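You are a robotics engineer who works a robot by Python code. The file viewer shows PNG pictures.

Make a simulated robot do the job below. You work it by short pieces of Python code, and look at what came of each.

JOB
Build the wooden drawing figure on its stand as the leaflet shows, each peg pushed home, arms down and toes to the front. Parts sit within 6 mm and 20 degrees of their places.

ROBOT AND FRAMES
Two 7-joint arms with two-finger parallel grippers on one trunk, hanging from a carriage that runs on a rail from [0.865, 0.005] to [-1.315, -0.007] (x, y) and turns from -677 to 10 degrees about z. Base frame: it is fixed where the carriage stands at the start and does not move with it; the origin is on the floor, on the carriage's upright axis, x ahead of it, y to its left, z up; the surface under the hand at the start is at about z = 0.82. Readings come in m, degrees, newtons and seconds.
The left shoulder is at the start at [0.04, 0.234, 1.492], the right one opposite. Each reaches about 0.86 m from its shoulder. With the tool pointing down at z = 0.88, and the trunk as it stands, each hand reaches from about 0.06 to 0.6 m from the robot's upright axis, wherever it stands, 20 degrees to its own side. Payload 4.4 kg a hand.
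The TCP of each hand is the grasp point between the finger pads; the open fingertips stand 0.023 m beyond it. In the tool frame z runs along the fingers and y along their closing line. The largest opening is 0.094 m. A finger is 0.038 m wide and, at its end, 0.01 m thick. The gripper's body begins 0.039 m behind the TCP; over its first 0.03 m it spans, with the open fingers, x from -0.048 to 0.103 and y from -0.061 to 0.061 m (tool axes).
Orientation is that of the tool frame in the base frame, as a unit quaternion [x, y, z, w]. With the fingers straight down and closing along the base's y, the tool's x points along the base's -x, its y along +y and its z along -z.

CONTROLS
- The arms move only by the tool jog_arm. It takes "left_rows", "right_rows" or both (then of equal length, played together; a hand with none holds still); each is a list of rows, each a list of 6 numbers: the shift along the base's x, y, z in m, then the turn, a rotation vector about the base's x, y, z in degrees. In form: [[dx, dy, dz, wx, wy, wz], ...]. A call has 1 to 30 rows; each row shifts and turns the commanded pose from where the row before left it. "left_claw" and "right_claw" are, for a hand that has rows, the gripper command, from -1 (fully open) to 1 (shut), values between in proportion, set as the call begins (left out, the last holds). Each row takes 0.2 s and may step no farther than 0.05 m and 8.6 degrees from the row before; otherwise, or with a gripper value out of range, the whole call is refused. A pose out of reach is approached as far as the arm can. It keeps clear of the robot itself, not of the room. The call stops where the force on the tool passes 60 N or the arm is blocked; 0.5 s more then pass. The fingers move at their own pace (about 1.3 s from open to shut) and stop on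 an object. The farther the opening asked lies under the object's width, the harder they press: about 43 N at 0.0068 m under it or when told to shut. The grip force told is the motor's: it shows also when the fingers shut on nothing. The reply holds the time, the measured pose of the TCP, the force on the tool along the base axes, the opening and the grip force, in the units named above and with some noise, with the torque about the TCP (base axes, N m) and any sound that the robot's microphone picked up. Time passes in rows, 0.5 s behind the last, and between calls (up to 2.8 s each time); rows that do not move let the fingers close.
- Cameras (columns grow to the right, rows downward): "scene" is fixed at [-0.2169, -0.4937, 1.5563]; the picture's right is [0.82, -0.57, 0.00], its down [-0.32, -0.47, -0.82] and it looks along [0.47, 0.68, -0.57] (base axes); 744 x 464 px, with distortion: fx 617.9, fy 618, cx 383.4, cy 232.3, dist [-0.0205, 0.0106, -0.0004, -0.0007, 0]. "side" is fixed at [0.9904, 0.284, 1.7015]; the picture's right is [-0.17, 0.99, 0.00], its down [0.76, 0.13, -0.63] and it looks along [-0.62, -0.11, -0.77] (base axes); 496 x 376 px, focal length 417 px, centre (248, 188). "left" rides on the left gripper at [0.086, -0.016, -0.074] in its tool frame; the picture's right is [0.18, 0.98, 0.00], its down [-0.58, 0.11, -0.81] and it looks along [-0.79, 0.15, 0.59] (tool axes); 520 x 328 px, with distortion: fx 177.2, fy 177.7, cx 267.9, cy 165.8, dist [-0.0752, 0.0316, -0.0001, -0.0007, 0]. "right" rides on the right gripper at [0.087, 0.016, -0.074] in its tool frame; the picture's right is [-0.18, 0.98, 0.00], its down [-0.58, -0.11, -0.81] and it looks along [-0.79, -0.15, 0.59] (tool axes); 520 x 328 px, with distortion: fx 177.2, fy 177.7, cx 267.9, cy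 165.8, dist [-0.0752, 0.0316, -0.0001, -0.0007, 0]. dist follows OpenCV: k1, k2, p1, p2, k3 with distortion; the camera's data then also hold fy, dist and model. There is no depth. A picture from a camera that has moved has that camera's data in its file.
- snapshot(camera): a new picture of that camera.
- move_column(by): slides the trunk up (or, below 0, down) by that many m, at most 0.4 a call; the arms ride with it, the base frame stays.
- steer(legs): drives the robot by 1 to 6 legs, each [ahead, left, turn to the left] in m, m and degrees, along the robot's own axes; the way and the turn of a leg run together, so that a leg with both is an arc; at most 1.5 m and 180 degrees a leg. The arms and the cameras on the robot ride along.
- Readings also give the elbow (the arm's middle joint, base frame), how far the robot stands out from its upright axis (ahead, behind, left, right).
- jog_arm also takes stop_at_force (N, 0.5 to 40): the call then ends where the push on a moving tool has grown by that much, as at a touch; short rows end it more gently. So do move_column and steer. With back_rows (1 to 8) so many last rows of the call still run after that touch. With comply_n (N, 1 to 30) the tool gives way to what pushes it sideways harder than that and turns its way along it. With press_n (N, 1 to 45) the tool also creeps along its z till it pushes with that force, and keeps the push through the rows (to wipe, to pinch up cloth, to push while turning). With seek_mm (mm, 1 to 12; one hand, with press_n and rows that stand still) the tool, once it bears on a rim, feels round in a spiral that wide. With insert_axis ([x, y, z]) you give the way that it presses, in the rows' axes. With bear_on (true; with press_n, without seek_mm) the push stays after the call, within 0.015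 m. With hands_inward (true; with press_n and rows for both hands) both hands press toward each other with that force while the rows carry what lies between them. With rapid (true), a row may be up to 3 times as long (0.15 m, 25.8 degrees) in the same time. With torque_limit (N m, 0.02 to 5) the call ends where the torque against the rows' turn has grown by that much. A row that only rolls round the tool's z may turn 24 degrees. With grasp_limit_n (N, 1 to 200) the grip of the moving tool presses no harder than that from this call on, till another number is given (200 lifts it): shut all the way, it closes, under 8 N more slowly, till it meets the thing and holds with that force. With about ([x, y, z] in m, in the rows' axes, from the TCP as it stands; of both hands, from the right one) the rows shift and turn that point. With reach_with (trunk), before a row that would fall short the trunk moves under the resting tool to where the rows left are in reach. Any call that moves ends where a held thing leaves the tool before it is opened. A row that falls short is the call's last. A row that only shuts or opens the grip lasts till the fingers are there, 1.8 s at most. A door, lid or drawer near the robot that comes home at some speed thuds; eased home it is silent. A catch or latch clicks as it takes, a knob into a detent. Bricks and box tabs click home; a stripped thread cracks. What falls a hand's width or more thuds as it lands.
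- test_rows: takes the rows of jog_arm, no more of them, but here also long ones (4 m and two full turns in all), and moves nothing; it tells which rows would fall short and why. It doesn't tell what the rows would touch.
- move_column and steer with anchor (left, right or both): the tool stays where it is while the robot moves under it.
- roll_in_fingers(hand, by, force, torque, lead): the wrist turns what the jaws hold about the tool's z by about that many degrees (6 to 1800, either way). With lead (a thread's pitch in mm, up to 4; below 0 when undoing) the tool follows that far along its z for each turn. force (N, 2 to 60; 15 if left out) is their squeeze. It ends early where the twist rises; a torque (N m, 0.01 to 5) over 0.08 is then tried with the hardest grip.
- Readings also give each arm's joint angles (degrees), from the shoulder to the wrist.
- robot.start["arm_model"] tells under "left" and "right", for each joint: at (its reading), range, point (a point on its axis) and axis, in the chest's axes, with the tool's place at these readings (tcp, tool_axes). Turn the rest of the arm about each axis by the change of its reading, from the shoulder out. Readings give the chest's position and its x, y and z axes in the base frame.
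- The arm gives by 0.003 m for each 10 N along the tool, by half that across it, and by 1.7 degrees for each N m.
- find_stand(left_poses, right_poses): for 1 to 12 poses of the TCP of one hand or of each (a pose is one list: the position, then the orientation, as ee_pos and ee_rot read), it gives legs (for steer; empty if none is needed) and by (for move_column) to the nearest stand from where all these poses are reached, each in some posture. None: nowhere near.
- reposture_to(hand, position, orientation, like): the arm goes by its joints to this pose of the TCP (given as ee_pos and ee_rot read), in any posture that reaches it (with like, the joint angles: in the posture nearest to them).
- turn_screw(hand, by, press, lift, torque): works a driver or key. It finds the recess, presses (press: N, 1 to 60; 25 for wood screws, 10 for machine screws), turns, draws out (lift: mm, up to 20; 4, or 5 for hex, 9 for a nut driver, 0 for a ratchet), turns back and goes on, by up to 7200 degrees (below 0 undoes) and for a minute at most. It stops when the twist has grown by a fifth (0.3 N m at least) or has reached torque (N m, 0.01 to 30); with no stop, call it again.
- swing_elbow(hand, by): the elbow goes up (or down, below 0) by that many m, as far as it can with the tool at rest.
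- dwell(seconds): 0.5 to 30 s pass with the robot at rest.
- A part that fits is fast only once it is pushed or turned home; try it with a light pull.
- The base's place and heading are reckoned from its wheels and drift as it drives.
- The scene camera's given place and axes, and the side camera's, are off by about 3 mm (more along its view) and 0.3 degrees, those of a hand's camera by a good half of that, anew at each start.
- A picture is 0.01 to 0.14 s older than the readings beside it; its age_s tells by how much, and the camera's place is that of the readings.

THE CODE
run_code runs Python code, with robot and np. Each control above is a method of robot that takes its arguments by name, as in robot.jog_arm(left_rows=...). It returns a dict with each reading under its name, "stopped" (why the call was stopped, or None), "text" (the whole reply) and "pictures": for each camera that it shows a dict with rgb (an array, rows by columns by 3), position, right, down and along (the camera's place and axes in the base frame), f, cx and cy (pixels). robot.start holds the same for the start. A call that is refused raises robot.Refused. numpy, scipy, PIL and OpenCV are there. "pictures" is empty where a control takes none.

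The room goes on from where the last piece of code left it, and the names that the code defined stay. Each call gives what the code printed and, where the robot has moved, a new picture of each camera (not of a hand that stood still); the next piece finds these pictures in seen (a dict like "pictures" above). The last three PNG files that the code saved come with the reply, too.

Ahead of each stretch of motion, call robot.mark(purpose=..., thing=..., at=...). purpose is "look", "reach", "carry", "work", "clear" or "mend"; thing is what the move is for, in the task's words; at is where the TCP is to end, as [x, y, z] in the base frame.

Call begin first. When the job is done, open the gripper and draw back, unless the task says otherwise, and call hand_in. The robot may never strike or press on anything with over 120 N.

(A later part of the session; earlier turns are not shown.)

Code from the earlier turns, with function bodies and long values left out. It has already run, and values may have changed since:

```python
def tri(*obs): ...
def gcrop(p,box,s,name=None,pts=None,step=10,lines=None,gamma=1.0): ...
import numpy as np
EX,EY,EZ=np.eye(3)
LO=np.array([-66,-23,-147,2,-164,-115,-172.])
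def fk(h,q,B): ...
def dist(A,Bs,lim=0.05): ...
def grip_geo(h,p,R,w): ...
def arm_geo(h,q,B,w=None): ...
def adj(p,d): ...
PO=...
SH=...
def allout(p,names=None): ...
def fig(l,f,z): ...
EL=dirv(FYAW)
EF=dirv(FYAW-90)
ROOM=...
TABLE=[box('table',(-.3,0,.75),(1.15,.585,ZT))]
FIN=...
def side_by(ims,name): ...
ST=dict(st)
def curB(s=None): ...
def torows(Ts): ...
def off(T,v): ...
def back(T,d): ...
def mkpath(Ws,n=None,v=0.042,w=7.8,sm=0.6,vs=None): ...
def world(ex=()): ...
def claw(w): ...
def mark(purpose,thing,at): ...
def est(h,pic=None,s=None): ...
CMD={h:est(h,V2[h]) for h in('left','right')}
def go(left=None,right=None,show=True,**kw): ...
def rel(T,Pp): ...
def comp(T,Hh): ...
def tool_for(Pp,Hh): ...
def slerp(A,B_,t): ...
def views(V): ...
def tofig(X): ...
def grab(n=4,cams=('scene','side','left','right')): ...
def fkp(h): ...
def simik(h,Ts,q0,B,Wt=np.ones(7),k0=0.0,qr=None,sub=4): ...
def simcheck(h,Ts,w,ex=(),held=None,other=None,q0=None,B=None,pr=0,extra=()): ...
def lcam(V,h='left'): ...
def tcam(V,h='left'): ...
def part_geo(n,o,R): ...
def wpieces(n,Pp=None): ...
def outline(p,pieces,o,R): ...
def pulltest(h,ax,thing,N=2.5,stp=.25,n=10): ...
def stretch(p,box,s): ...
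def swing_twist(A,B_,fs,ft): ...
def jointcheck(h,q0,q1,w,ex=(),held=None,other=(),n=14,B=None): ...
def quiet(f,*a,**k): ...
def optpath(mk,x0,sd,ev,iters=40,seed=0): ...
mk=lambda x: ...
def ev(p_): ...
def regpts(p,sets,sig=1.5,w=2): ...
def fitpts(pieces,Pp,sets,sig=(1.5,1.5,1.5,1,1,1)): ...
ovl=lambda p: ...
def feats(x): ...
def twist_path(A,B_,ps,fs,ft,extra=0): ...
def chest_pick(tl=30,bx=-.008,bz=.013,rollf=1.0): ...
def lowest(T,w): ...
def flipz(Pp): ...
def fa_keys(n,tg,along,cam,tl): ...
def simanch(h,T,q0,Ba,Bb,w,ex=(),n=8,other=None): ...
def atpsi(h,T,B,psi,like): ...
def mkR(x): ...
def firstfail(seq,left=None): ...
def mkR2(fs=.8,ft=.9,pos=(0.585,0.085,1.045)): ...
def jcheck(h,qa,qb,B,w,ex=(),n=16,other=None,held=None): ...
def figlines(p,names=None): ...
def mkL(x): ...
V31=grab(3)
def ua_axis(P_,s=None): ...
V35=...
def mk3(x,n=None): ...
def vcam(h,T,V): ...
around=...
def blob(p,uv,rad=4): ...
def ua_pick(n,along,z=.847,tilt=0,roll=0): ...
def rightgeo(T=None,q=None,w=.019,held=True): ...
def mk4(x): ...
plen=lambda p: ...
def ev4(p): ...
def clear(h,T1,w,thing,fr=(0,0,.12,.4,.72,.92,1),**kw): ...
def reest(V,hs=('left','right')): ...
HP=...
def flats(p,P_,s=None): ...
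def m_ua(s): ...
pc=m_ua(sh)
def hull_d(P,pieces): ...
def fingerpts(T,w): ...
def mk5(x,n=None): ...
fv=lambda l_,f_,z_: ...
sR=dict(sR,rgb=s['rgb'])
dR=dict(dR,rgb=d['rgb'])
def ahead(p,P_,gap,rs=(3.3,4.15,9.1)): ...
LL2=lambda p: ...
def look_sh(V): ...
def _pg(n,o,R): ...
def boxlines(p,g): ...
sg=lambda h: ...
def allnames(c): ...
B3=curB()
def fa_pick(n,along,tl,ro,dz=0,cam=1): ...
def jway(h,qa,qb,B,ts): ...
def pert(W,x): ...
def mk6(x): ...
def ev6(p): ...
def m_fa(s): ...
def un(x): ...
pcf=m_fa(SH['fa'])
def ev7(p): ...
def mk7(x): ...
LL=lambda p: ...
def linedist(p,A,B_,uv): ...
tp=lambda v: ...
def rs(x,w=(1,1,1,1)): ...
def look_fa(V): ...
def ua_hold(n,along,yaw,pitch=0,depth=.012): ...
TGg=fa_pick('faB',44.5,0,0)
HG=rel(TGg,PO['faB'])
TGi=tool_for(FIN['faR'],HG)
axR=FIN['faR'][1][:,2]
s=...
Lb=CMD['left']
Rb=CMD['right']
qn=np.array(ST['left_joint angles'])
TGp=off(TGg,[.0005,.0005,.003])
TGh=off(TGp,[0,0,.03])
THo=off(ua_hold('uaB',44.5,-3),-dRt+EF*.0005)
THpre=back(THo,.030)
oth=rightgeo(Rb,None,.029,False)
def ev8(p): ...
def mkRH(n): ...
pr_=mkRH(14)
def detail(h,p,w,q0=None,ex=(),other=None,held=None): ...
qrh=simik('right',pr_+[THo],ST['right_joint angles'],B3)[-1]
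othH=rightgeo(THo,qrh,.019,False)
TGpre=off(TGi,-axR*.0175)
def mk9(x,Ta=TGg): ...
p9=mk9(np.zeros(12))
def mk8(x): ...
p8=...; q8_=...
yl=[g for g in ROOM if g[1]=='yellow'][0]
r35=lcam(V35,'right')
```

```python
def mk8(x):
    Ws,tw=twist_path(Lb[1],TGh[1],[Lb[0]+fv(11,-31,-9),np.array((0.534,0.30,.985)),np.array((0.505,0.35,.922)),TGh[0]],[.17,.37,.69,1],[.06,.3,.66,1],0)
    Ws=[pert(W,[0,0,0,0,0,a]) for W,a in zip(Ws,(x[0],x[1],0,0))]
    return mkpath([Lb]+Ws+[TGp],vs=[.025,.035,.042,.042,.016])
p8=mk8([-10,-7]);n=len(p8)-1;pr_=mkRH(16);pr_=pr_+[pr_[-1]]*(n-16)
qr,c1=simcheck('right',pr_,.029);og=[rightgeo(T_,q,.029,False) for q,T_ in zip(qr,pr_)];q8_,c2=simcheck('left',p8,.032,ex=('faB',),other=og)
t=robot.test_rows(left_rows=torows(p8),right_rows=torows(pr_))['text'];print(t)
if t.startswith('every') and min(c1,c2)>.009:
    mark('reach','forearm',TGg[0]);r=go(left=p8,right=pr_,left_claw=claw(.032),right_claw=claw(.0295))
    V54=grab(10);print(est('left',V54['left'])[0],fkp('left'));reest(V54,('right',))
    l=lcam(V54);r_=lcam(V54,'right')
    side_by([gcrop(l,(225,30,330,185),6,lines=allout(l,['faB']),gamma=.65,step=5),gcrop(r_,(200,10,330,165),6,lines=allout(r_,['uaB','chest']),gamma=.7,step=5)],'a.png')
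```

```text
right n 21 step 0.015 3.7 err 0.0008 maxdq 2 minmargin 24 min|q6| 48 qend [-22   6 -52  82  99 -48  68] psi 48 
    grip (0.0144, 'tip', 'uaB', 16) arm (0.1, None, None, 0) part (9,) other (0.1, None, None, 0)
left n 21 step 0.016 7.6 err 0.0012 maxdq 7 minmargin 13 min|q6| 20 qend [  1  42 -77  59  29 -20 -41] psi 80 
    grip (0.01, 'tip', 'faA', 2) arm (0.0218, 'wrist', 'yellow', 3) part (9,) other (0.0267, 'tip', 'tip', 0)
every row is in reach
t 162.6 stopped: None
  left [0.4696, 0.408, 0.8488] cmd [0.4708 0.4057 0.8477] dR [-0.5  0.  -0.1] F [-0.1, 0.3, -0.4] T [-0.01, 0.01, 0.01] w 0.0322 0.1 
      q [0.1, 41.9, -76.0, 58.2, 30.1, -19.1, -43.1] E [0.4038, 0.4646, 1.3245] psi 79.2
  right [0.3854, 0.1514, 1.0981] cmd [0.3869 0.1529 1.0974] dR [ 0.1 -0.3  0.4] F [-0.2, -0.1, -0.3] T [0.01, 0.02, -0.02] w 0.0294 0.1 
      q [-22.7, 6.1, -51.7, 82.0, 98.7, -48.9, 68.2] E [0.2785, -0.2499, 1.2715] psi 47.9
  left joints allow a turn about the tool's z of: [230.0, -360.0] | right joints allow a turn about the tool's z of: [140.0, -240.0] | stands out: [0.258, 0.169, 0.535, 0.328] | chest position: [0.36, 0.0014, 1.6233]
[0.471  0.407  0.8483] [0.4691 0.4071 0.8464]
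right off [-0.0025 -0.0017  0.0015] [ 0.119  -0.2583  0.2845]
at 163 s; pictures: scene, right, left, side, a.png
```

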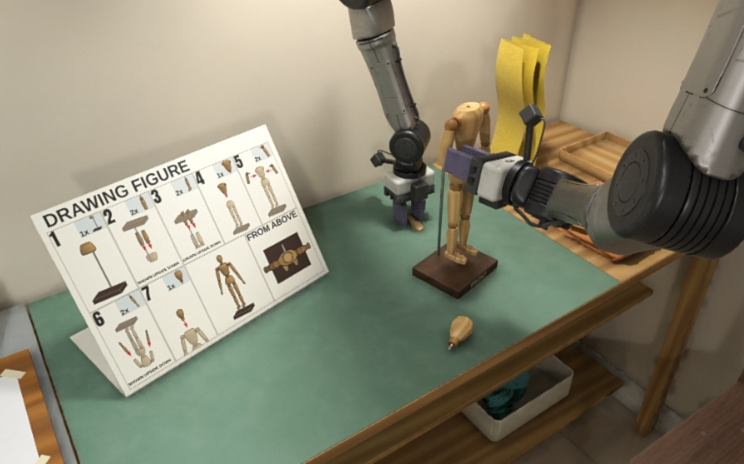

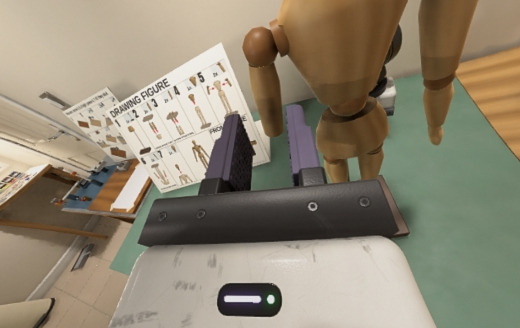

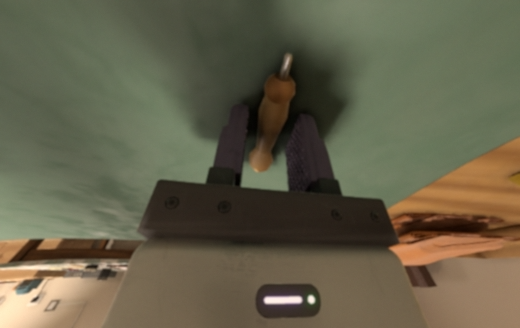

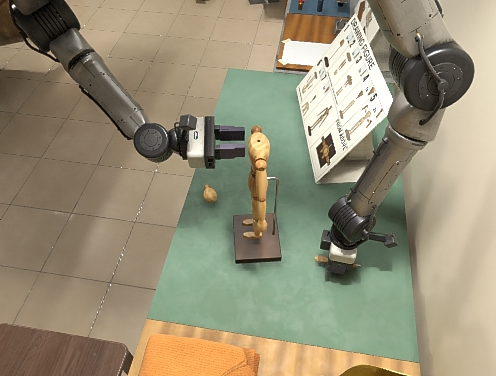

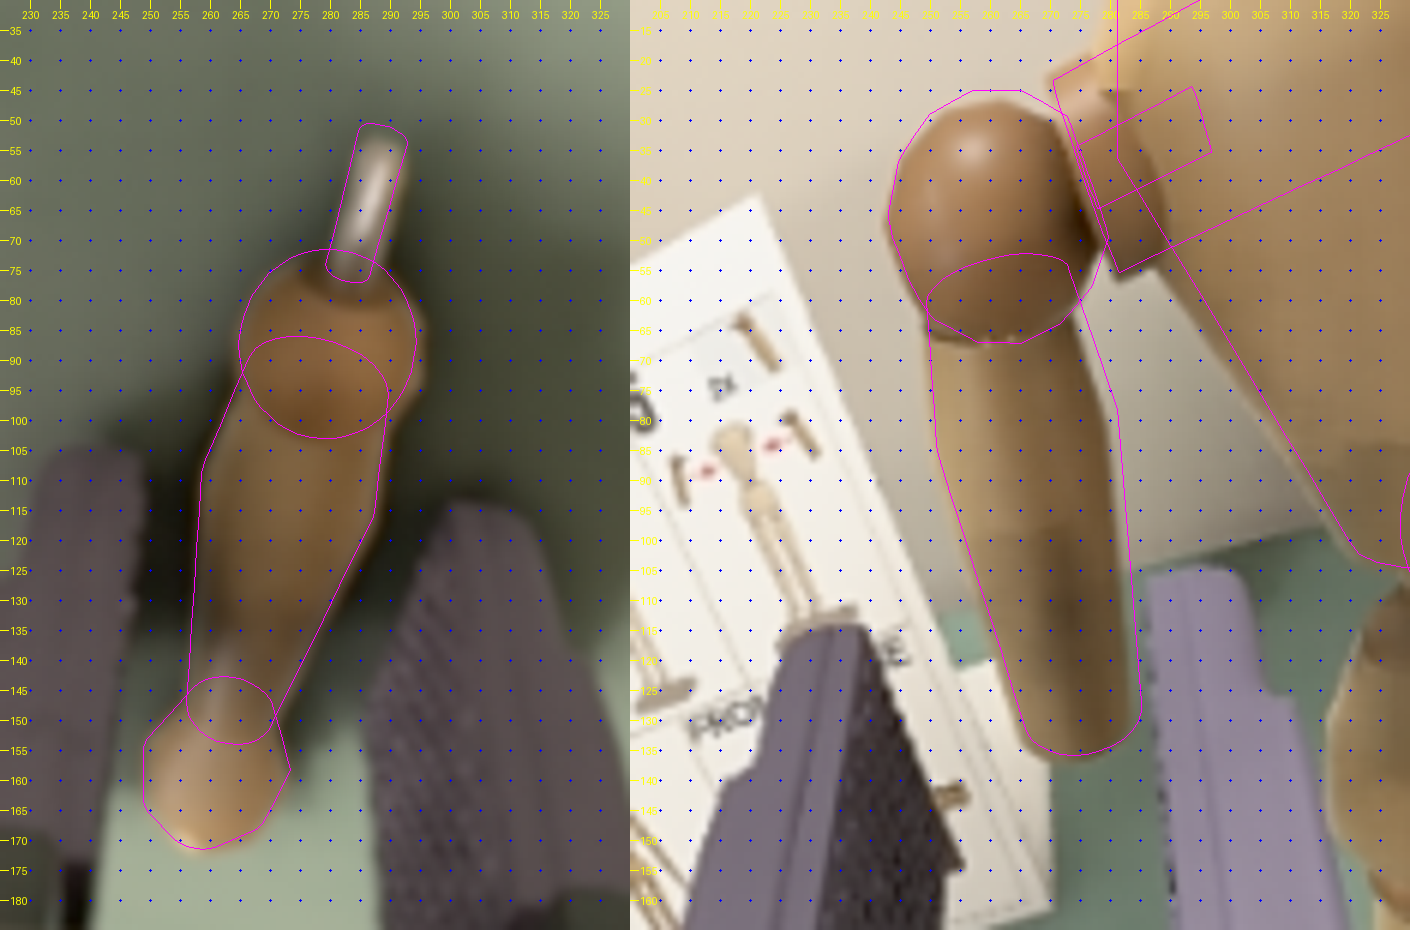

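```python
UBw=off(FIN['uaR'],EF*.0005);PO['uaB']=UBw
pts=[(260,26.5),(250,30.5),(244,39),(242.5,47),(245.5,56),(249,68),(250.6,86),(256,102),(261.5,118),(265.5,132),(274,137),(282,132.5),(283,120),(281.5,100),(279.7,80),(275,67)]
rR=regpts(r_,[(wpieces('uaB'),pts)],sig=1.5);dRt2=rR['position']-r_['position'];print(dRt2)
Tre=est('right',V54['right']);Tnow=off(Tre,dRt2);THt=ua_hold('uaB',44.5,-3);print((THt[0]-Tnow[0])@THt[1])
TRa=CMD['right'];TRb=(TRa[0]+THt[0]-Tnow[0],THt[1]);dl=(THt[0]-Tnow[0])@THt[1]
pR=[TRa]+[(TRa[0]+THt[1]@(dl*[min(1,f_*4),min(1,f_*4),f_]),slerp(TRa[1],THt[1],min(1,f_*4))) for f_ in(.12,.38,.68,.9,1)]
pG=[(264.5,90),(268,79),(293,78),(296,88),(294,96.5),(263,98),(259,109),(258,125),(256.5,145),(290,103),(288.7,117),(281,132),(272.5,148),(249,157),(249.5,165),(254,171),(260,172),(268,168.5),(273,158),(289.3,51.5)]
Pq=fitpts(pcf,PO['faB'],[(l,pG,2)],sig=(2,2,.7,.7,.7,1.5));Te=est('left',V54['left']);H_=rel(Te,Pq);print(H_[0],H_[1][:,2],H_[0]-H_[1][:,2]*.03)
Ta=((Te[0]*3+fkp('left'))/4,CMD['left'][1]);T2=(Ta[0]+Ta[1]@np.array([H_[0][0]-.0445,(H_[0]-H_[1][:,2]*.03)[1],0]),Ta[1]);T2[0][2]=.8448;print(T2[0]-Ta[0])
if abs(dl[1])<.004:
    mark('reach','forearm and upper arm',T2[0]);r=go(left=[Ta]+[T2]*5,right=pR,left_claw=1)
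    V55=grab(10);tc=tcam(V55);HG=rel(off(Te,T2[0]-Ta[0]),Pq);r_=adj(lcam(V55,'right'),np.r_[dRt2,0,0,0])
    HH=rel(THt,UBw);tr=tcam(V55,'right')
    side_by([gcrop(tc,(235,35,320,180),6.5,lines=outline(tc,pcf,*HG),gamma=.6,step=5),gcrop(tr,(215,35,330,180),6.5,lines=outline(tr,pc,*HH),gamma=.7,step=5)],'a.png')
```

```text
reg [1.0066 1.5736 0.7715] res [ 0.4 -0.2 -0.2 -0.2 -0.5  0.2 -0.  -0.3 -0.7 -0.1  1.1 -0.1 -0.8 -0.5 -0.5 -0.9]
[ 0.0014 -0.0013  0.0008]
[-0.0003  0.0024  0.0321]
res [ 2.9  1.1  1.   0.7  1.5  1.8  0.7  0.  -0.  -0.   1.3  0.9  0.2 -0.1 -0.9  0.7 -0.2 -0.2 -0.6 -0.7]
[ 0.0431 -0.0001  0.0158] [ 0.9977  0.0054 -0.068 ] [ 0.0132 -0.0002  0.0178]
[-0.0003 -0.0014 -0.003 ]
t 164.1 stopped: None
  left [0.4717, 0.4041, 0.8443] cmd [0.4702 0.4057 0.8448] dR [-0.5  0.  -0.1] F [0.0, -0.4, -0.5] T [0.0, 0.0, -0.01] w 0.0149 43.5 
      q [0.3, 41.3, -76.1, 57.3, 30.3, -18.8, -43.3] E [0.4089, 0.4602, 1.3201] psi 79.2
  right [0.3827, 0.1817, 1.0982] cmd [0.3804 0.1832 1.0977] dR [ 0.1  0.3 -0. ] F [-0.5, 0.5, -0.1] T [0.0, 0.01, 0.06] w 0.0294 0.0 
      q [-22.1, 2.1, -52.6, 78.2, 97.7, -47.4, 68.0] E [0.2797, -0.2224, 1.2706] psi 47.5
  left joints allow a turn about the tool's z of: [240.0, -360.0] | right joints allow a turn about the tool's z of: [140.0, -240.0] | stands out: [0.258, 0.166, 0.531, 0.307] | chest position: [0.36, 0.0014, 1.6233]
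at 164 s; pictures: scene, right, left, side, a.png
```

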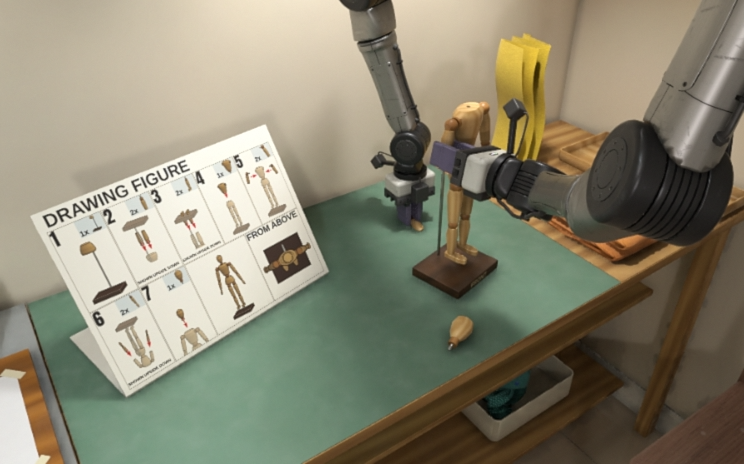

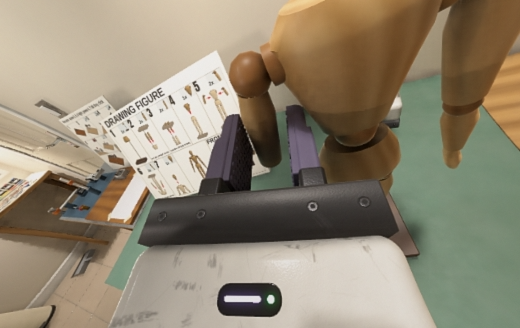

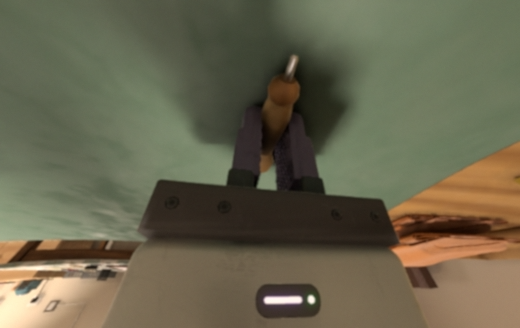

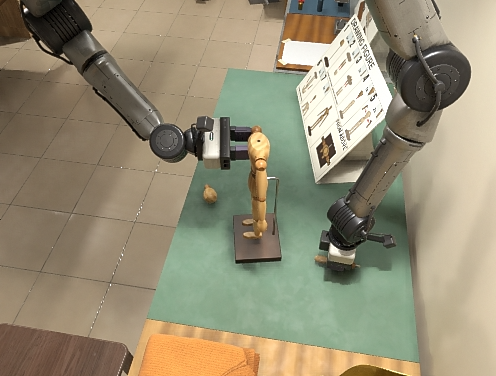

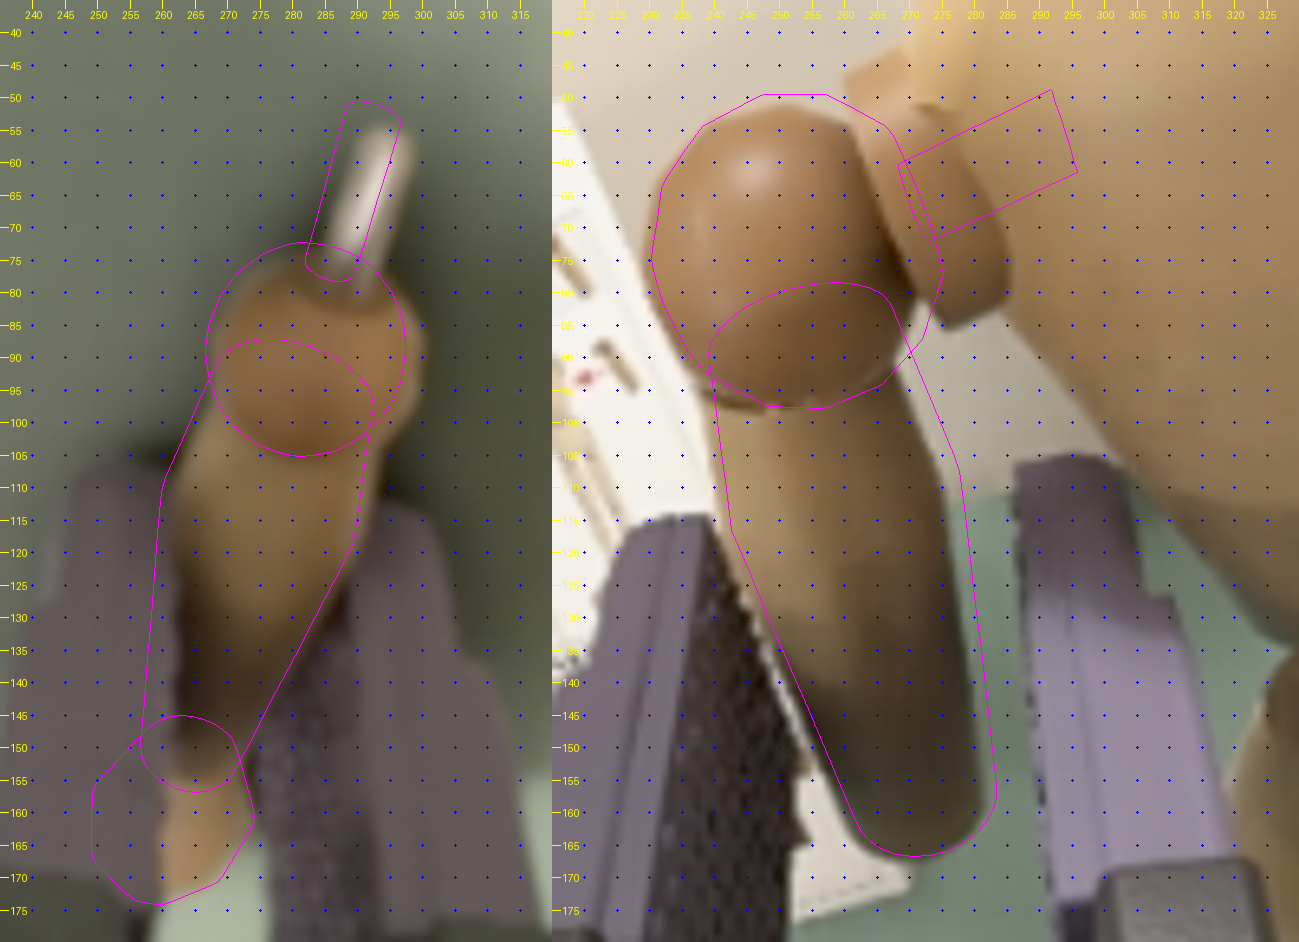

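```python
pG2=[(268,92),(270.5,82),(275,77),(297,80),(300,87),(299.5,95),(297,100),(266,98),(261.5,109),(294,106),(292,117),(286,127),(280,137),(274.5,146),(273,160),(269,168.5),(264,172.5),(294.5,53.3),(287,64),(295.3,68),(298.3,58)]
HG=fitpts(pcf,HG,[(tc,pG2,2)],sig=(2,1.5,.8,3,1,2.5));print(HG[0],HG[1].T,(HG[0]-HG[1][:,2]*.0255)*1e3)
pH=[(250,51),(239,55),(231.5,63.5),(229,74),(231,83),(238,99),(240.5,114),(245,126),(251,140),(257,154),(262,164),(270,167),(277,164.5),(281,154),(279,135),(276.8,118),(275,106),(269,93)]
HH=fitpts(pc,HH,[(tr,pH,2)],sig=(1.5,1.5,1,.5,.5,.7));c,dv=ua_axis(HH);print(c,dv,c+dv*.03,c+dv*.045)
yoff=(c+dv*.033)[1]
c,dv=ua_axis(UBw);FIN['faR']=(c+dv*SH['ua'][6]*1e-3,FIN['faR'][1])
TGi=tool_for(FIN['faR'],HG);TGpre=off(TGi,-axR*.0175+[-.0005,.0012,-.0005])
Ta=est('left',V55['left']);Ta=((Ta[0]*2+fkp('left')+CMD['left'][0])/4,Ta[1]);CMD['left']=Ta
othH=rightgeo(THt,None,.019,False);print(dist(grip_geo('left',*TGi,.026),othH))
def ev9(p):
    qs,ca,cg,err=detail('left',p,.016,ex=('faB',),other=othH,held=('faB',HG))
    return min(ca.min(),.045)+min(cg[3:-4].min(),.025)-.08*plen(p)-.0006*len(p)-.002*max(0,18-np.abs(qs[:,5]).min())-.002*max(0,9-(qs-LO).min())-err
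x9=optpath(lambda x:mk9(x,Ta),np.zeros(12),np.array([6,6,6,3,3,3]*2),ev9,iters=50)
p9=mk9(x9,Ta);q9_,c9=simcheck('left',p9,.016,ex=('faB',),other=othH,held=('faB',HG),pr=2);print(plen(p9),detail('left',p9,.016,None,('faB',),othH,('faB',HG))[1:])
TRa=CMD['right'];TRb=off(TRa,TRa[1][:,1]*yoff);pR=[TRa]+[TRb]*(len(p9)-1)
ext=[off(TGpre,axR*z_*1e-3) for z_ in(6,12,17,21,25)]
print(robot.test_rows(left_rows=torows(p9+ext),right_rows=torows(pR+[TRb]*5))['text'])
```

```text
res [ 1.1  0.  -0.3  1.5  2.   2.3  2.1  1.4 -0.2  2.7  2.7 -0.2 -0.7 -1.4 -0.3 -0.3  0.3 -1.9  1.9 -0.3 -1.3]
[0.0443 0.0013 0.012 ] [[-0.0732 -0.0423 -0.9964]
 [-0.0318  0.9987 -0.0401]
 [ 0.9968  0.0287 -0.0745]] [18.8869  0.5372 13.9461]
res [ 0.7 -0.5 -0.3 -0.  -0.6  1.2  0.2 -0.4 -0.3 -0.3 -0.4  0.4  0.  -0.7 -0.1 -0.3  0.1 -0.9]
[ 0.0438 -0.0011  0.0126] [-1.     -0.0056  0.0008] [ 0.0138 -0.0013  0.0126] [-0.0012 -0.0014  0.0126]
(0.0072, 'rail', 'rail')
opt [ 11.99   -3.25  -11.41    3.234  -4.253   7.441   9.931   2.128 -17.369  -4.852  -5.69   -3.651] 0.02479571697601844
left n 19 step 0.026 7.6 err 0.0010 maxdq 18 minmargin 28 min|q6| 19 qend [ -38   21  -57   75 -105  -82  -41] psi 59 
    grip (0.0254, 'body', 'rod', 8) arm (0.0389, 'elbow', 'wall', 3) part (0.0054, 'faB peg', 'uaB', 19) other (0.0087, 'faB peg', 'tip', 19)
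[[   0   41  -76   57   30  -19  -43]
 [  -3   45  -72   66   24  -23  -39]
 [ -15   44  -58   74   -8  -31  -27]
 [ -25   38  -49   76  -39  -36  -16]
 [ -30   35  -49   77  -63  -44   -8]
 [ -32   34  -54   75  -81  -53   -5]
 [ -34   31  -58   72  -94  -63   -9]
 [ -37   26  -57   73  -99  -74  -24]
 [ -38   21  -57   72 -105  -83  -36]
 [ -38   21  -57   75 -105  -82  -41]]
0.33880351382430773 (array([0.06  , 0.06  , 0.045 , 0.0389, 0.0438, 0.0535, 0.0394, 0.043 , 0.0593, 0.06  , 0.06  , 0.06  , 0.06  , 0.06  , 0.06  , 0.06  , 0.06  , 0.06  , 0.06  ,
       0.06  ]), array([-0.0065, -0.0001,  0.0158,  0.025 ,  0.0278,  0.0304,  0.0334,  0.0315,  0.0254,  0.0313,  0.0429,  0.0438,  0.0441,  0.0437,  0.0411,  0.0402,  0.0217,
        0.0124,  0.0071,  0.0054]), np.float64(1.9180369407323247e-09))
every row is in reach
at 164 s; pictures: scene, side
```

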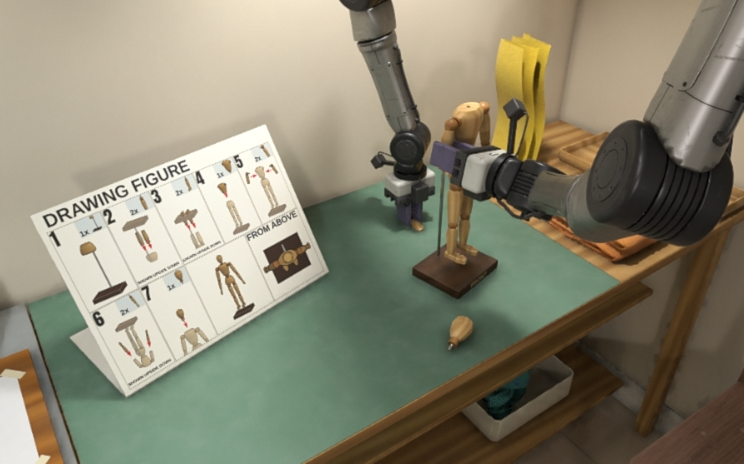

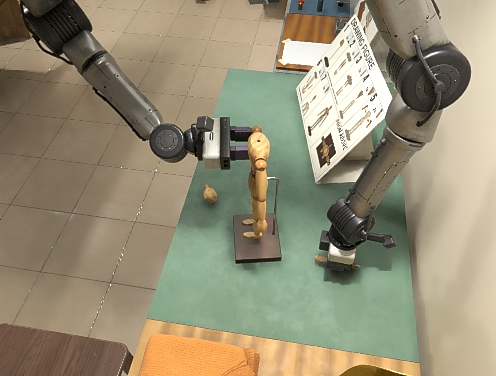

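```python
mark('carry','forearm',TGi[0]);r=go(left=p9,right=pR,right_claw=1)
V56=grab(12);reest(V56,('left',))
s,d,_,_=views(V56);l=lcam(V56);r_=lcam(V56,'right');s_=dict(sR,rgb=s['rgb']);d_=dict(dR,rgb=d['rgb']);print('neck',tofig(tri((s_,blob(s,HP['sN'],3)),(d_,blob(d,HP['dN'],3)))[0]))
Pn=comp(est('left',V56['left']),HG);print(tofig(Pn[0]));tr=tcam(V56,'right');HH2=off(HH,[0,-yoff,0]);rR=adj(r_,np.r_[dRt2,0,0,0])
side_by([gcrop(l,(215,25,330,180),6,lines=outline(l,pcf,*Pn)+allout(l,['uaB']),gamma=.6,step=5),gcrop(r_,(220,40,300,200),6,lines=outline(tr,pc,*HH2)+outline(rR,pcf,*Pn),gamma=.55,step=5),gcrop(r_,(255,150,292,195),19,gamma=.5,step=2)],'a.png')
LL=lambda p:figlines(p)+outline(p,pcf,*Pn)
side_by([around(s_,fig(-70,0,-30),50,size=800,lines=LL(s_),gamma=.7),around(d_,fig(-65,0,-10),35,size=800,lines=LL(d_),gamma=.7)],'b.png')
```

```text
t 168.3 stopped: None
  left [0.3451, 0.1862, 1.0226] cmd [0.3465 0.1863 1.0231] dR [ 0.  -0.3  0.2] F [0.5, -0.4, 0.5] T [-0.02, 0.02, 0.03] w 0.0149 43.3 
      q [-38.3, 20.5, -57.0, 74.7, -105.1, -82.9, -40.6] E [0.1879, 0.3423, 1.3319] psi 58.9
  right [0.381, 0.1832, 1.0973] cmd [0.3791 0.183  1.098 ] dR [ 0.1  0.3 -0. ] F [-0.2, -0.4, 0.4] T [0.0, 0.0, -0.03] w 0.0187 43.8 
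      q [-22.2, 2.0, -52.6, 78.1, 97.6, -47.3, 67.8] E [0.2784, -0.2189, 1.2686] psi 47.5
  left joints allow a turn about the tool's z of: [160.0, -210.0] | right joints allow a turn about the tool's z of: [140.0, -240.0] | stands out: [0.258, 0.246, 0.426, 0.307] | chest position: [0.36, 0.0014, 1.6233]
left off [-0.0012 -0.0003 -0.0004] [-0.0469 -0.3053  0.1893]
neck [ 0.0405  0.8073 87.2277]
[-68.2429  -0.7247 -10.7273]
at 168 s; pictures: scene, right, left, side, a.png, b.png
```

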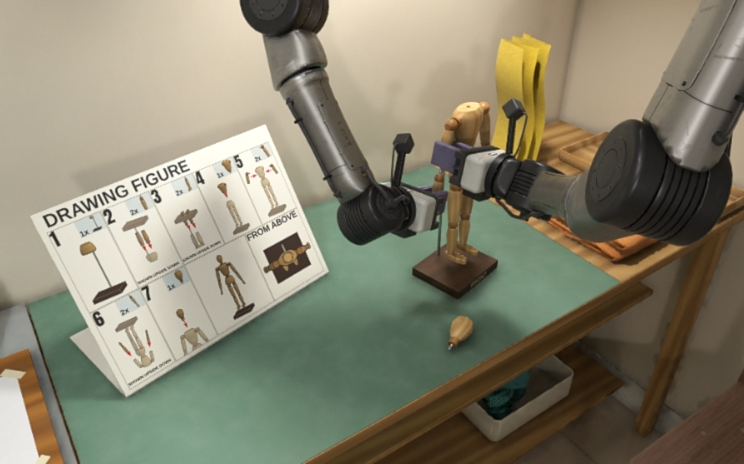

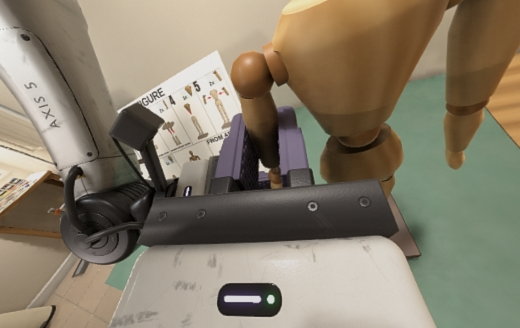

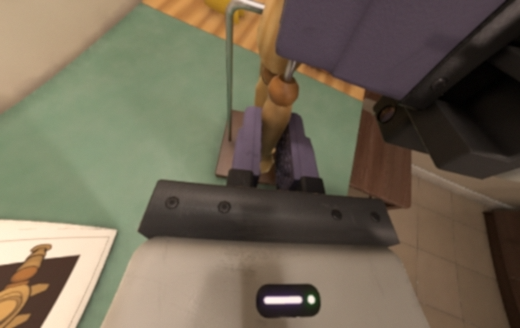

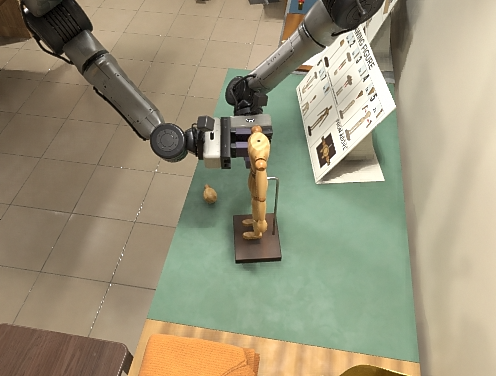

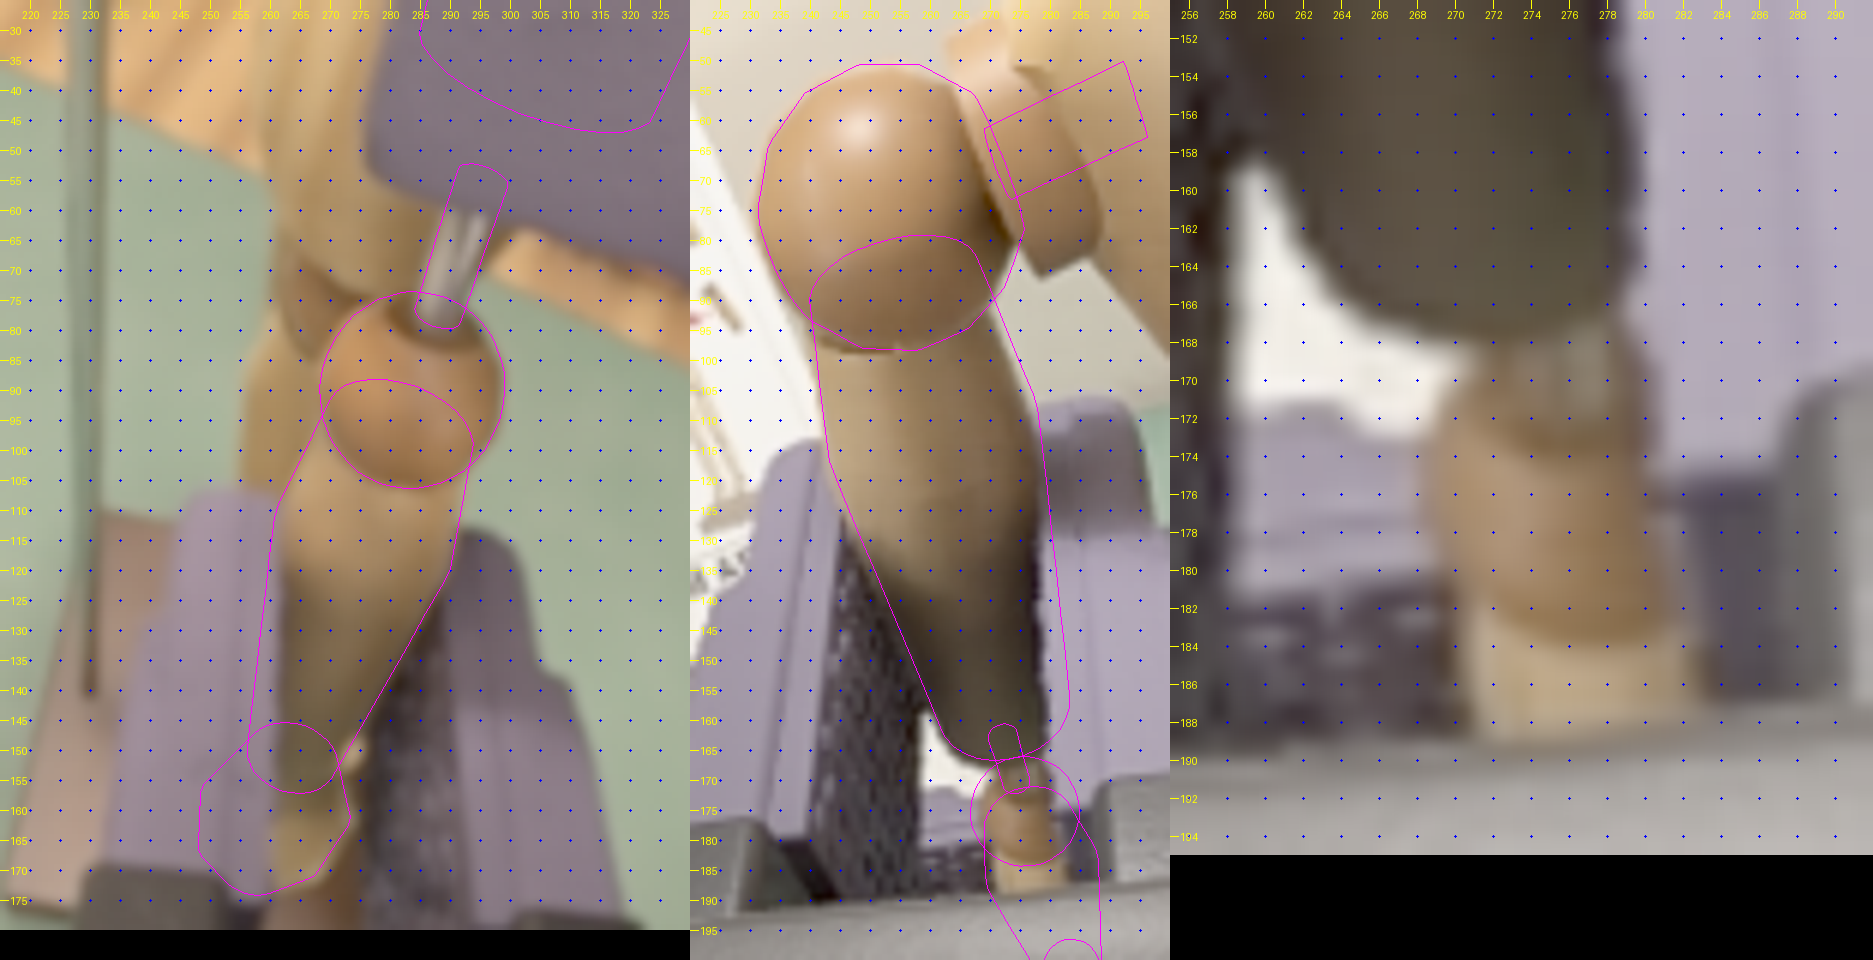

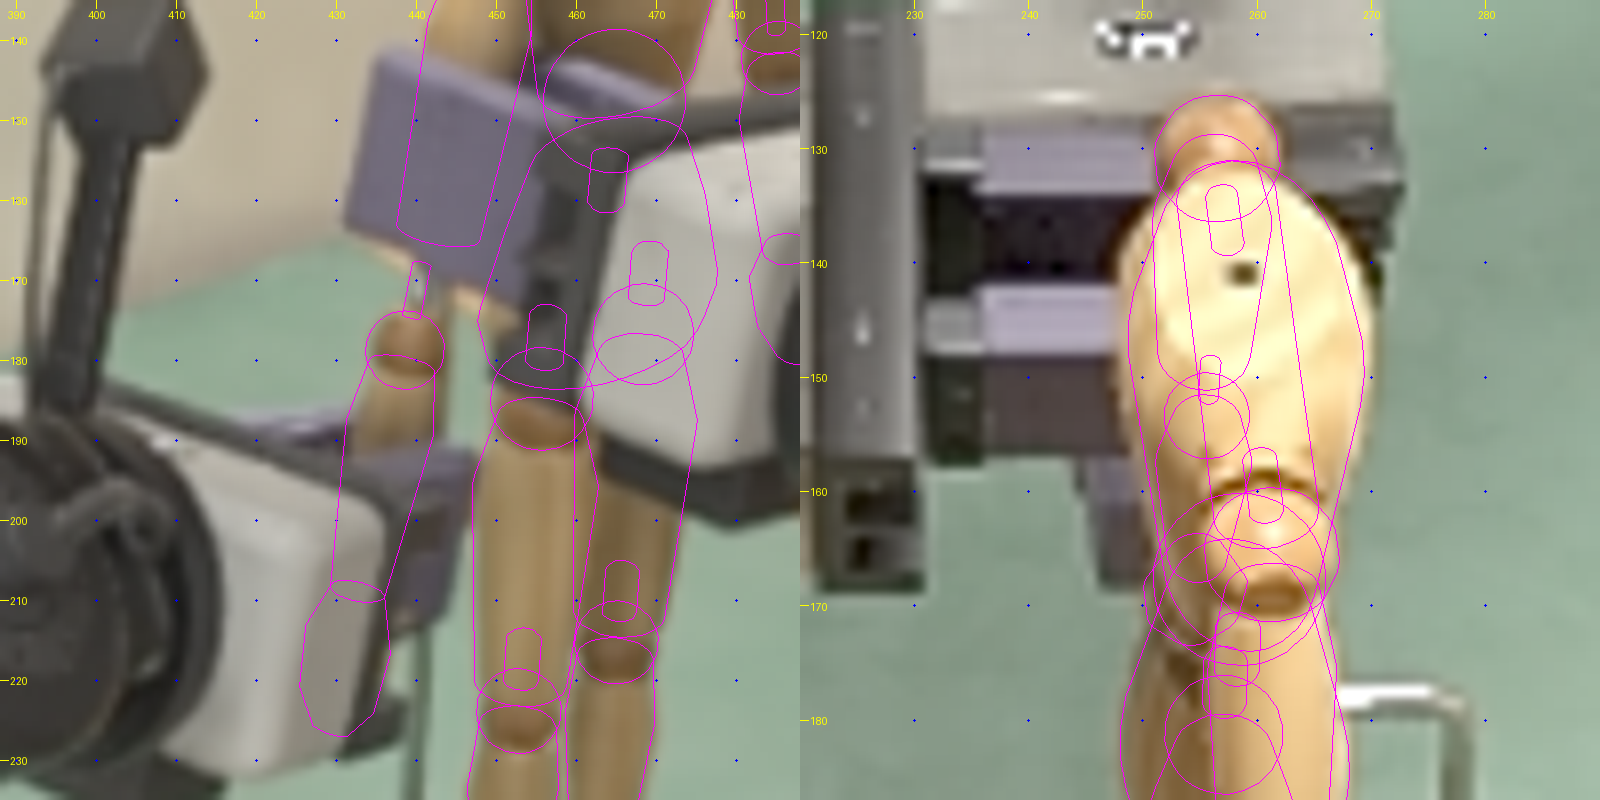

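```python
import inspect
print(type(HH2), type(Pn), type(tr))
print(tr if not callable(tr) else tr)
try: print(np.shape(HH2[0]),np.shape(HH2[1]))
except Exception as e: print(e)
print(tofig(Pn[0]), np.round(np.c_[EL,EF,EZ].T@Pn[1],3))
print(tofig(HH2[0]) if np.shape(HH2[0])==(3,) else None)
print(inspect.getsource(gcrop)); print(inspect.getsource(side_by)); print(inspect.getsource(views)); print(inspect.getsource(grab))
```

```text
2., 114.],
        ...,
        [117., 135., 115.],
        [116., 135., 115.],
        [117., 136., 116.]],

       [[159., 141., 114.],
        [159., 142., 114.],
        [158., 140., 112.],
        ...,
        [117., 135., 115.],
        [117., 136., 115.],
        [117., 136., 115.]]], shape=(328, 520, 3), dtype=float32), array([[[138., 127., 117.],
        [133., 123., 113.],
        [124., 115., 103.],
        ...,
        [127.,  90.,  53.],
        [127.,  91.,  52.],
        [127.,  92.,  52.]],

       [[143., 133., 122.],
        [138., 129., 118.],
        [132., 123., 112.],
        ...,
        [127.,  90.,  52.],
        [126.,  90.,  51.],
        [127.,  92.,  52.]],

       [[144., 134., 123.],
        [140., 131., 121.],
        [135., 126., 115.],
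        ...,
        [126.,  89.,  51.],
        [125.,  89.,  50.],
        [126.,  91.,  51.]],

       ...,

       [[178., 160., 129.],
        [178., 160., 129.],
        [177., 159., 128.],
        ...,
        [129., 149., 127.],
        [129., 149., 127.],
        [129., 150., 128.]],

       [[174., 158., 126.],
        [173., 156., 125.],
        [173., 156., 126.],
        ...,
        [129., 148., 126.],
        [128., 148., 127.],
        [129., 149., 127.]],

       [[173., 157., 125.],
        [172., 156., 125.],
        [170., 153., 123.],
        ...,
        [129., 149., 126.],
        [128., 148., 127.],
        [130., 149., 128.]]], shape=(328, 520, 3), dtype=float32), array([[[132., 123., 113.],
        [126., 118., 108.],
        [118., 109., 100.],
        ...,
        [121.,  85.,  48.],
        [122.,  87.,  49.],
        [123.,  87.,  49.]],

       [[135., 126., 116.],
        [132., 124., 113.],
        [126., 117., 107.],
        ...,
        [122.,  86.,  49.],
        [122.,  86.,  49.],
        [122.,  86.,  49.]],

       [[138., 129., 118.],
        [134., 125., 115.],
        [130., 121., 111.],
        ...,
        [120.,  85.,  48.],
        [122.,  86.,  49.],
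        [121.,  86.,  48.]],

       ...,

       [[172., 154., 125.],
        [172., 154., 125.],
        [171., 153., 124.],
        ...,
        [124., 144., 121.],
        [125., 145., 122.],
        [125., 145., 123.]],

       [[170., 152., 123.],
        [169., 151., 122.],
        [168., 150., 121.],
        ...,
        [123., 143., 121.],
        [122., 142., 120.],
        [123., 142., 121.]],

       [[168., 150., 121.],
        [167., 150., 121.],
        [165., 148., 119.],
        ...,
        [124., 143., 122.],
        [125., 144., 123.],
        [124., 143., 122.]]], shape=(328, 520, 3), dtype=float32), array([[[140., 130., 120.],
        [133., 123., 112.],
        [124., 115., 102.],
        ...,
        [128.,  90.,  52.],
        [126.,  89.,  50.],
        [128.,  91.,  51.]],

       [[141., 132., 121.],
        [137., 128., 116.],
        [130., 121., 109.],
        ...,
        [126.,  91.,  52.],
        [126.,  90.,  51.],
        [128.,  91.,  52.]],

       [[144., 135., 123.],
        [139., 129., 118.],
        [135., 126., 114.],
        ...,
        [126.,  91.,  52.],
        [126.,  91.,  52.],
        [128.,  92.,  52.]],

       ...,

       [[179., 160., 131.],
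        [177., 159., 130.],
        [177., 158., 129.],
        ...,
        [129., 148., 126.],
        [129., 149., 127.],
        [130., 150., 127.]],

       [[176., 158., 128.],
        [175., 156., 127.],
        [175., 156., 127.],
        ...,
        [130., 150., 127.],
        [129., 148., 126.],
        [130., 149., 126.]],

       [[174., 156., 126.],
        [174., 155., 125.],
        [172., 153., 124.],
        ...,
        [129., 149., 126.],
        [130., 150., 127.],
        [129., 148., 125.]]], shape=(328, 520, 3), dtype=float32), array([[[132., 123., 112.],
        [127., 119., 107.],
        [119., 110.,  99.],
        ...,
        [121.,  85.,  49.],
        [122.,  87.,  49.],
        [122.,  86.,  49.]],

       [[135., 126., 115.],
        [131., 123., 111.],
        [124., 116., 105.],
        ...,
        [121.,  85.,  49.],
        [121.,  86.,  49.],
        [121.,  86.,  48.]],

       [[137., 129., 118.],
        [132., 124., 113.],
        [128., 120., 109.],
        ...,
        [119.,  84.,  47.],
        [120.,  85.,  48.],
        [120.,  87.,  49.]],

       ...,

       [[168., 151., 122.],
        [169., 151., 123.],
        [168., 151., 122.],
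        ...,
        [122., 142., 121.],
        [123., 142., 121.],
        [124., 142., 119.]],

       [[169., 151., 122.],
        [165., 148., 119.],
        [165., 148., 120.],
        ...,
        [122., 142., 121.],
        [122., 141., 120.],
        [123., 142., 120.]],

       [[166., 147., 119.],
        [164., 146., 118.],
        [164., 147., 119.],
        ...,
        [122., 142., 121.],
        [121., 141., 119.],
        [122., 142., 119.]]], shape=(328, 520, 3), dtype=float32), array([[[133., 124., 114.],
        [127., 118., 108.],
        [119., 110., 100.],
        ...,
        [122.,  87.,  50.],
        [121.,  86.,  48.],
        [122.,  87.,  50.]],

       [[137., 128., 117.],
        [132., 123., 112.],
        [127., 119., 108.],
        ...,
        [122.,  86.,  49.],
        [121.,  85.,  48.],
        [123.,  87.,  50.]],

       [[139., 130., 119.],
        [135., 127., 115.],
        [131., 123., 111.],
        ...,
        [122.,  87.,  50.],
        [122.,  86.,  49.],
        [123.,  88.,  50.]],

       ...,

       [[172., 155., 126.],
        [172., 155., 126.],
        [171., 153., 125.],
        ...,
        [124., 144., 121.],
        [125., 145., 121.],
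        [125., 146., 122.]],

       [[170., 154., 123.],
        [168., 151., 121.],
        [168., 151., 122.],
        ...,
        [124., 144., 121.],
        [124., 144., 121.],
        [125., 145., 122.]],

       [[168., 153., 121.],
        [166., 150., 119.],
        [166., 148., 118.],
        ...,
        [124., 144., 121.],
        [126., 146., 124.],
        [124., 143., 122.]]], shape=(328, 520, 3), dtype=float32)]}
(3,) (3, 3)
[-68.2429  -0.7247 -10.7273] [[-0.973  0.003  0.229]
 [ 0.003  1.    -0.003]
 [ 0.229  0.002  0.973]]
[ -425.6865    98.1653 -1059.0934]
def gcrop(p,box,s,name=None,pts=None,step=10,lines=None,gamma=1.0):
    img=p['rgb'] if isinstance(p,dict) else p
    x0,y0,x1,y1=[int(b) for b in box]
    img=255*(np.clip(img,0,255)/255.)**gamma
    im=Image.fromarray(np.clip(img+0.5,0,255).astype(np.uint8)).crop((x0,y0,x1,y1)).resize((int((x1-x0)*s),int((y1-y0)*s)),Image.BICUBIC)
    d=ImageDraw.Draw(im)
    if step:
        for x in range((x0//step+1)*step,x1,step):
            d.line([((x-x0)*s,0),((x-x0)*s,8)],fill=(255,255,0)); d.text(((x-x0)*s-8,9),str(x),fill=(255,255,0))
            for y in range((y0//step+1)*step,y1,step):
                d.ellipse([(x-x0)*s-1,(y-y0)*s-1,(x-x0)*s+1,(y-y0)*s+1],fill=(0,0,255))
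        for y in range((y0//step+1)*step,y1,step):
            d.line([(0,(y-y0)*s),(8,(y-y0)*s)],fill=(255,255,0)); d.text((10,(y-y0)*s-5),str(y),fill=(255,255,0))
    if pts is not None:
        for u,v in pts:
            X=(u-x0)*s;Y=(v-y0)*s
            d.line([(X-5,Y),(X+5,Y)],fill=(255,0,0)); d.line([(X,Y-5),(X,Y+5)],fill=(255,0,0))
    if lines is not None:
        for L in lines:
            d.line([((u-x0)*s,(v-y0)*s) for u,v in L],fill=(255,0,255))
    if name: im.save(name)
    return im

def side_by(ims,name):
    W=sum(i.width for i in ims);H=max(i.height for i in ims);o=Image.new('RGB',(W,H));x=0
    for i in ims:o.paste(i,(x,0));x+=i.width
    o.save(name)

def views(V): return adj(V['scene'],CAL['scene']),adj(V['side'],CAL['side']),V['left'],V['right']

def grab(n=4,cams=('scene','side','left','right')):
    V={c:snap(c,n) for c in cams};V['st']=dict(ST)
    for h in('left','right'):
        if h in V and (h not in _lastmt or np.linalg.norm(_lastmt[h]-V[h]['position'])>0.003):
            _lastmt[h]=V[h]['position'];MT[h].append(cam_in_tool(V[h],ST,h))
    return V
at 168 s; pictures: none, as the robot has not moved
```

```python
print(tr['position'], r_['position'], rR['position'], HH2[0])
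print(tofig(PO['uaB'][0]), np.round(np.c_[EL,EF,EZ].T@PO['uaB'][1],3))
print('FIN faR',tofig(FIN['faR'][0]), np.round(np.c_[EL,EF,EZ].T@FIN['faR'][1],3))
Xc=FIN['faR'][0]-axR*0.008
ims=[]
for p,rad in ((rR,30),(s_,25),(d_,20)):
    L=outline(p,pcf,*Pn)+outline(p,pc,*PO['uaB'])
    ims.append(around(p,Xc,rad,520,lines=L,gamma=.8))
side_by(ims,'a.png')
ims=[]
for p,rad in ((rR,30),(s_,25),(d_,20)):
    ims.append(around(p,Xc,rad,520,gamma=.8))
side_by(ims,'b.png')
L=outline(l,pcf,*Pn)+outline(l,pc,*PO['uaB'])
side_by([gcrop(l,(180,0,380,220),3.5,lines=L,gamma=.8,step=20),gcrop(l,(180,0,380,220),3.5,gamma=.8,step=20)],'c.png')
```

```text
[ 0.085   0.0163 -0.0738] [0.4297 0.1193 1.1772] [0.4311 0.118  1.178 ] [0.0462 0.0107 0.0131]
[-36.7   0.8  69.8] [[ 0.  0.  1.]
 [ 0. -1.  0.]
 [-1.  0.  0.]]
FIN faR [-62.6627   0.8      6.9739] [[-0.972 -0.     0.234]
 [-0.     1.     0.   ]
 [ 0.234  0.     0.972]]
at 168 s; pictures: a.png, b.png, c.png
```

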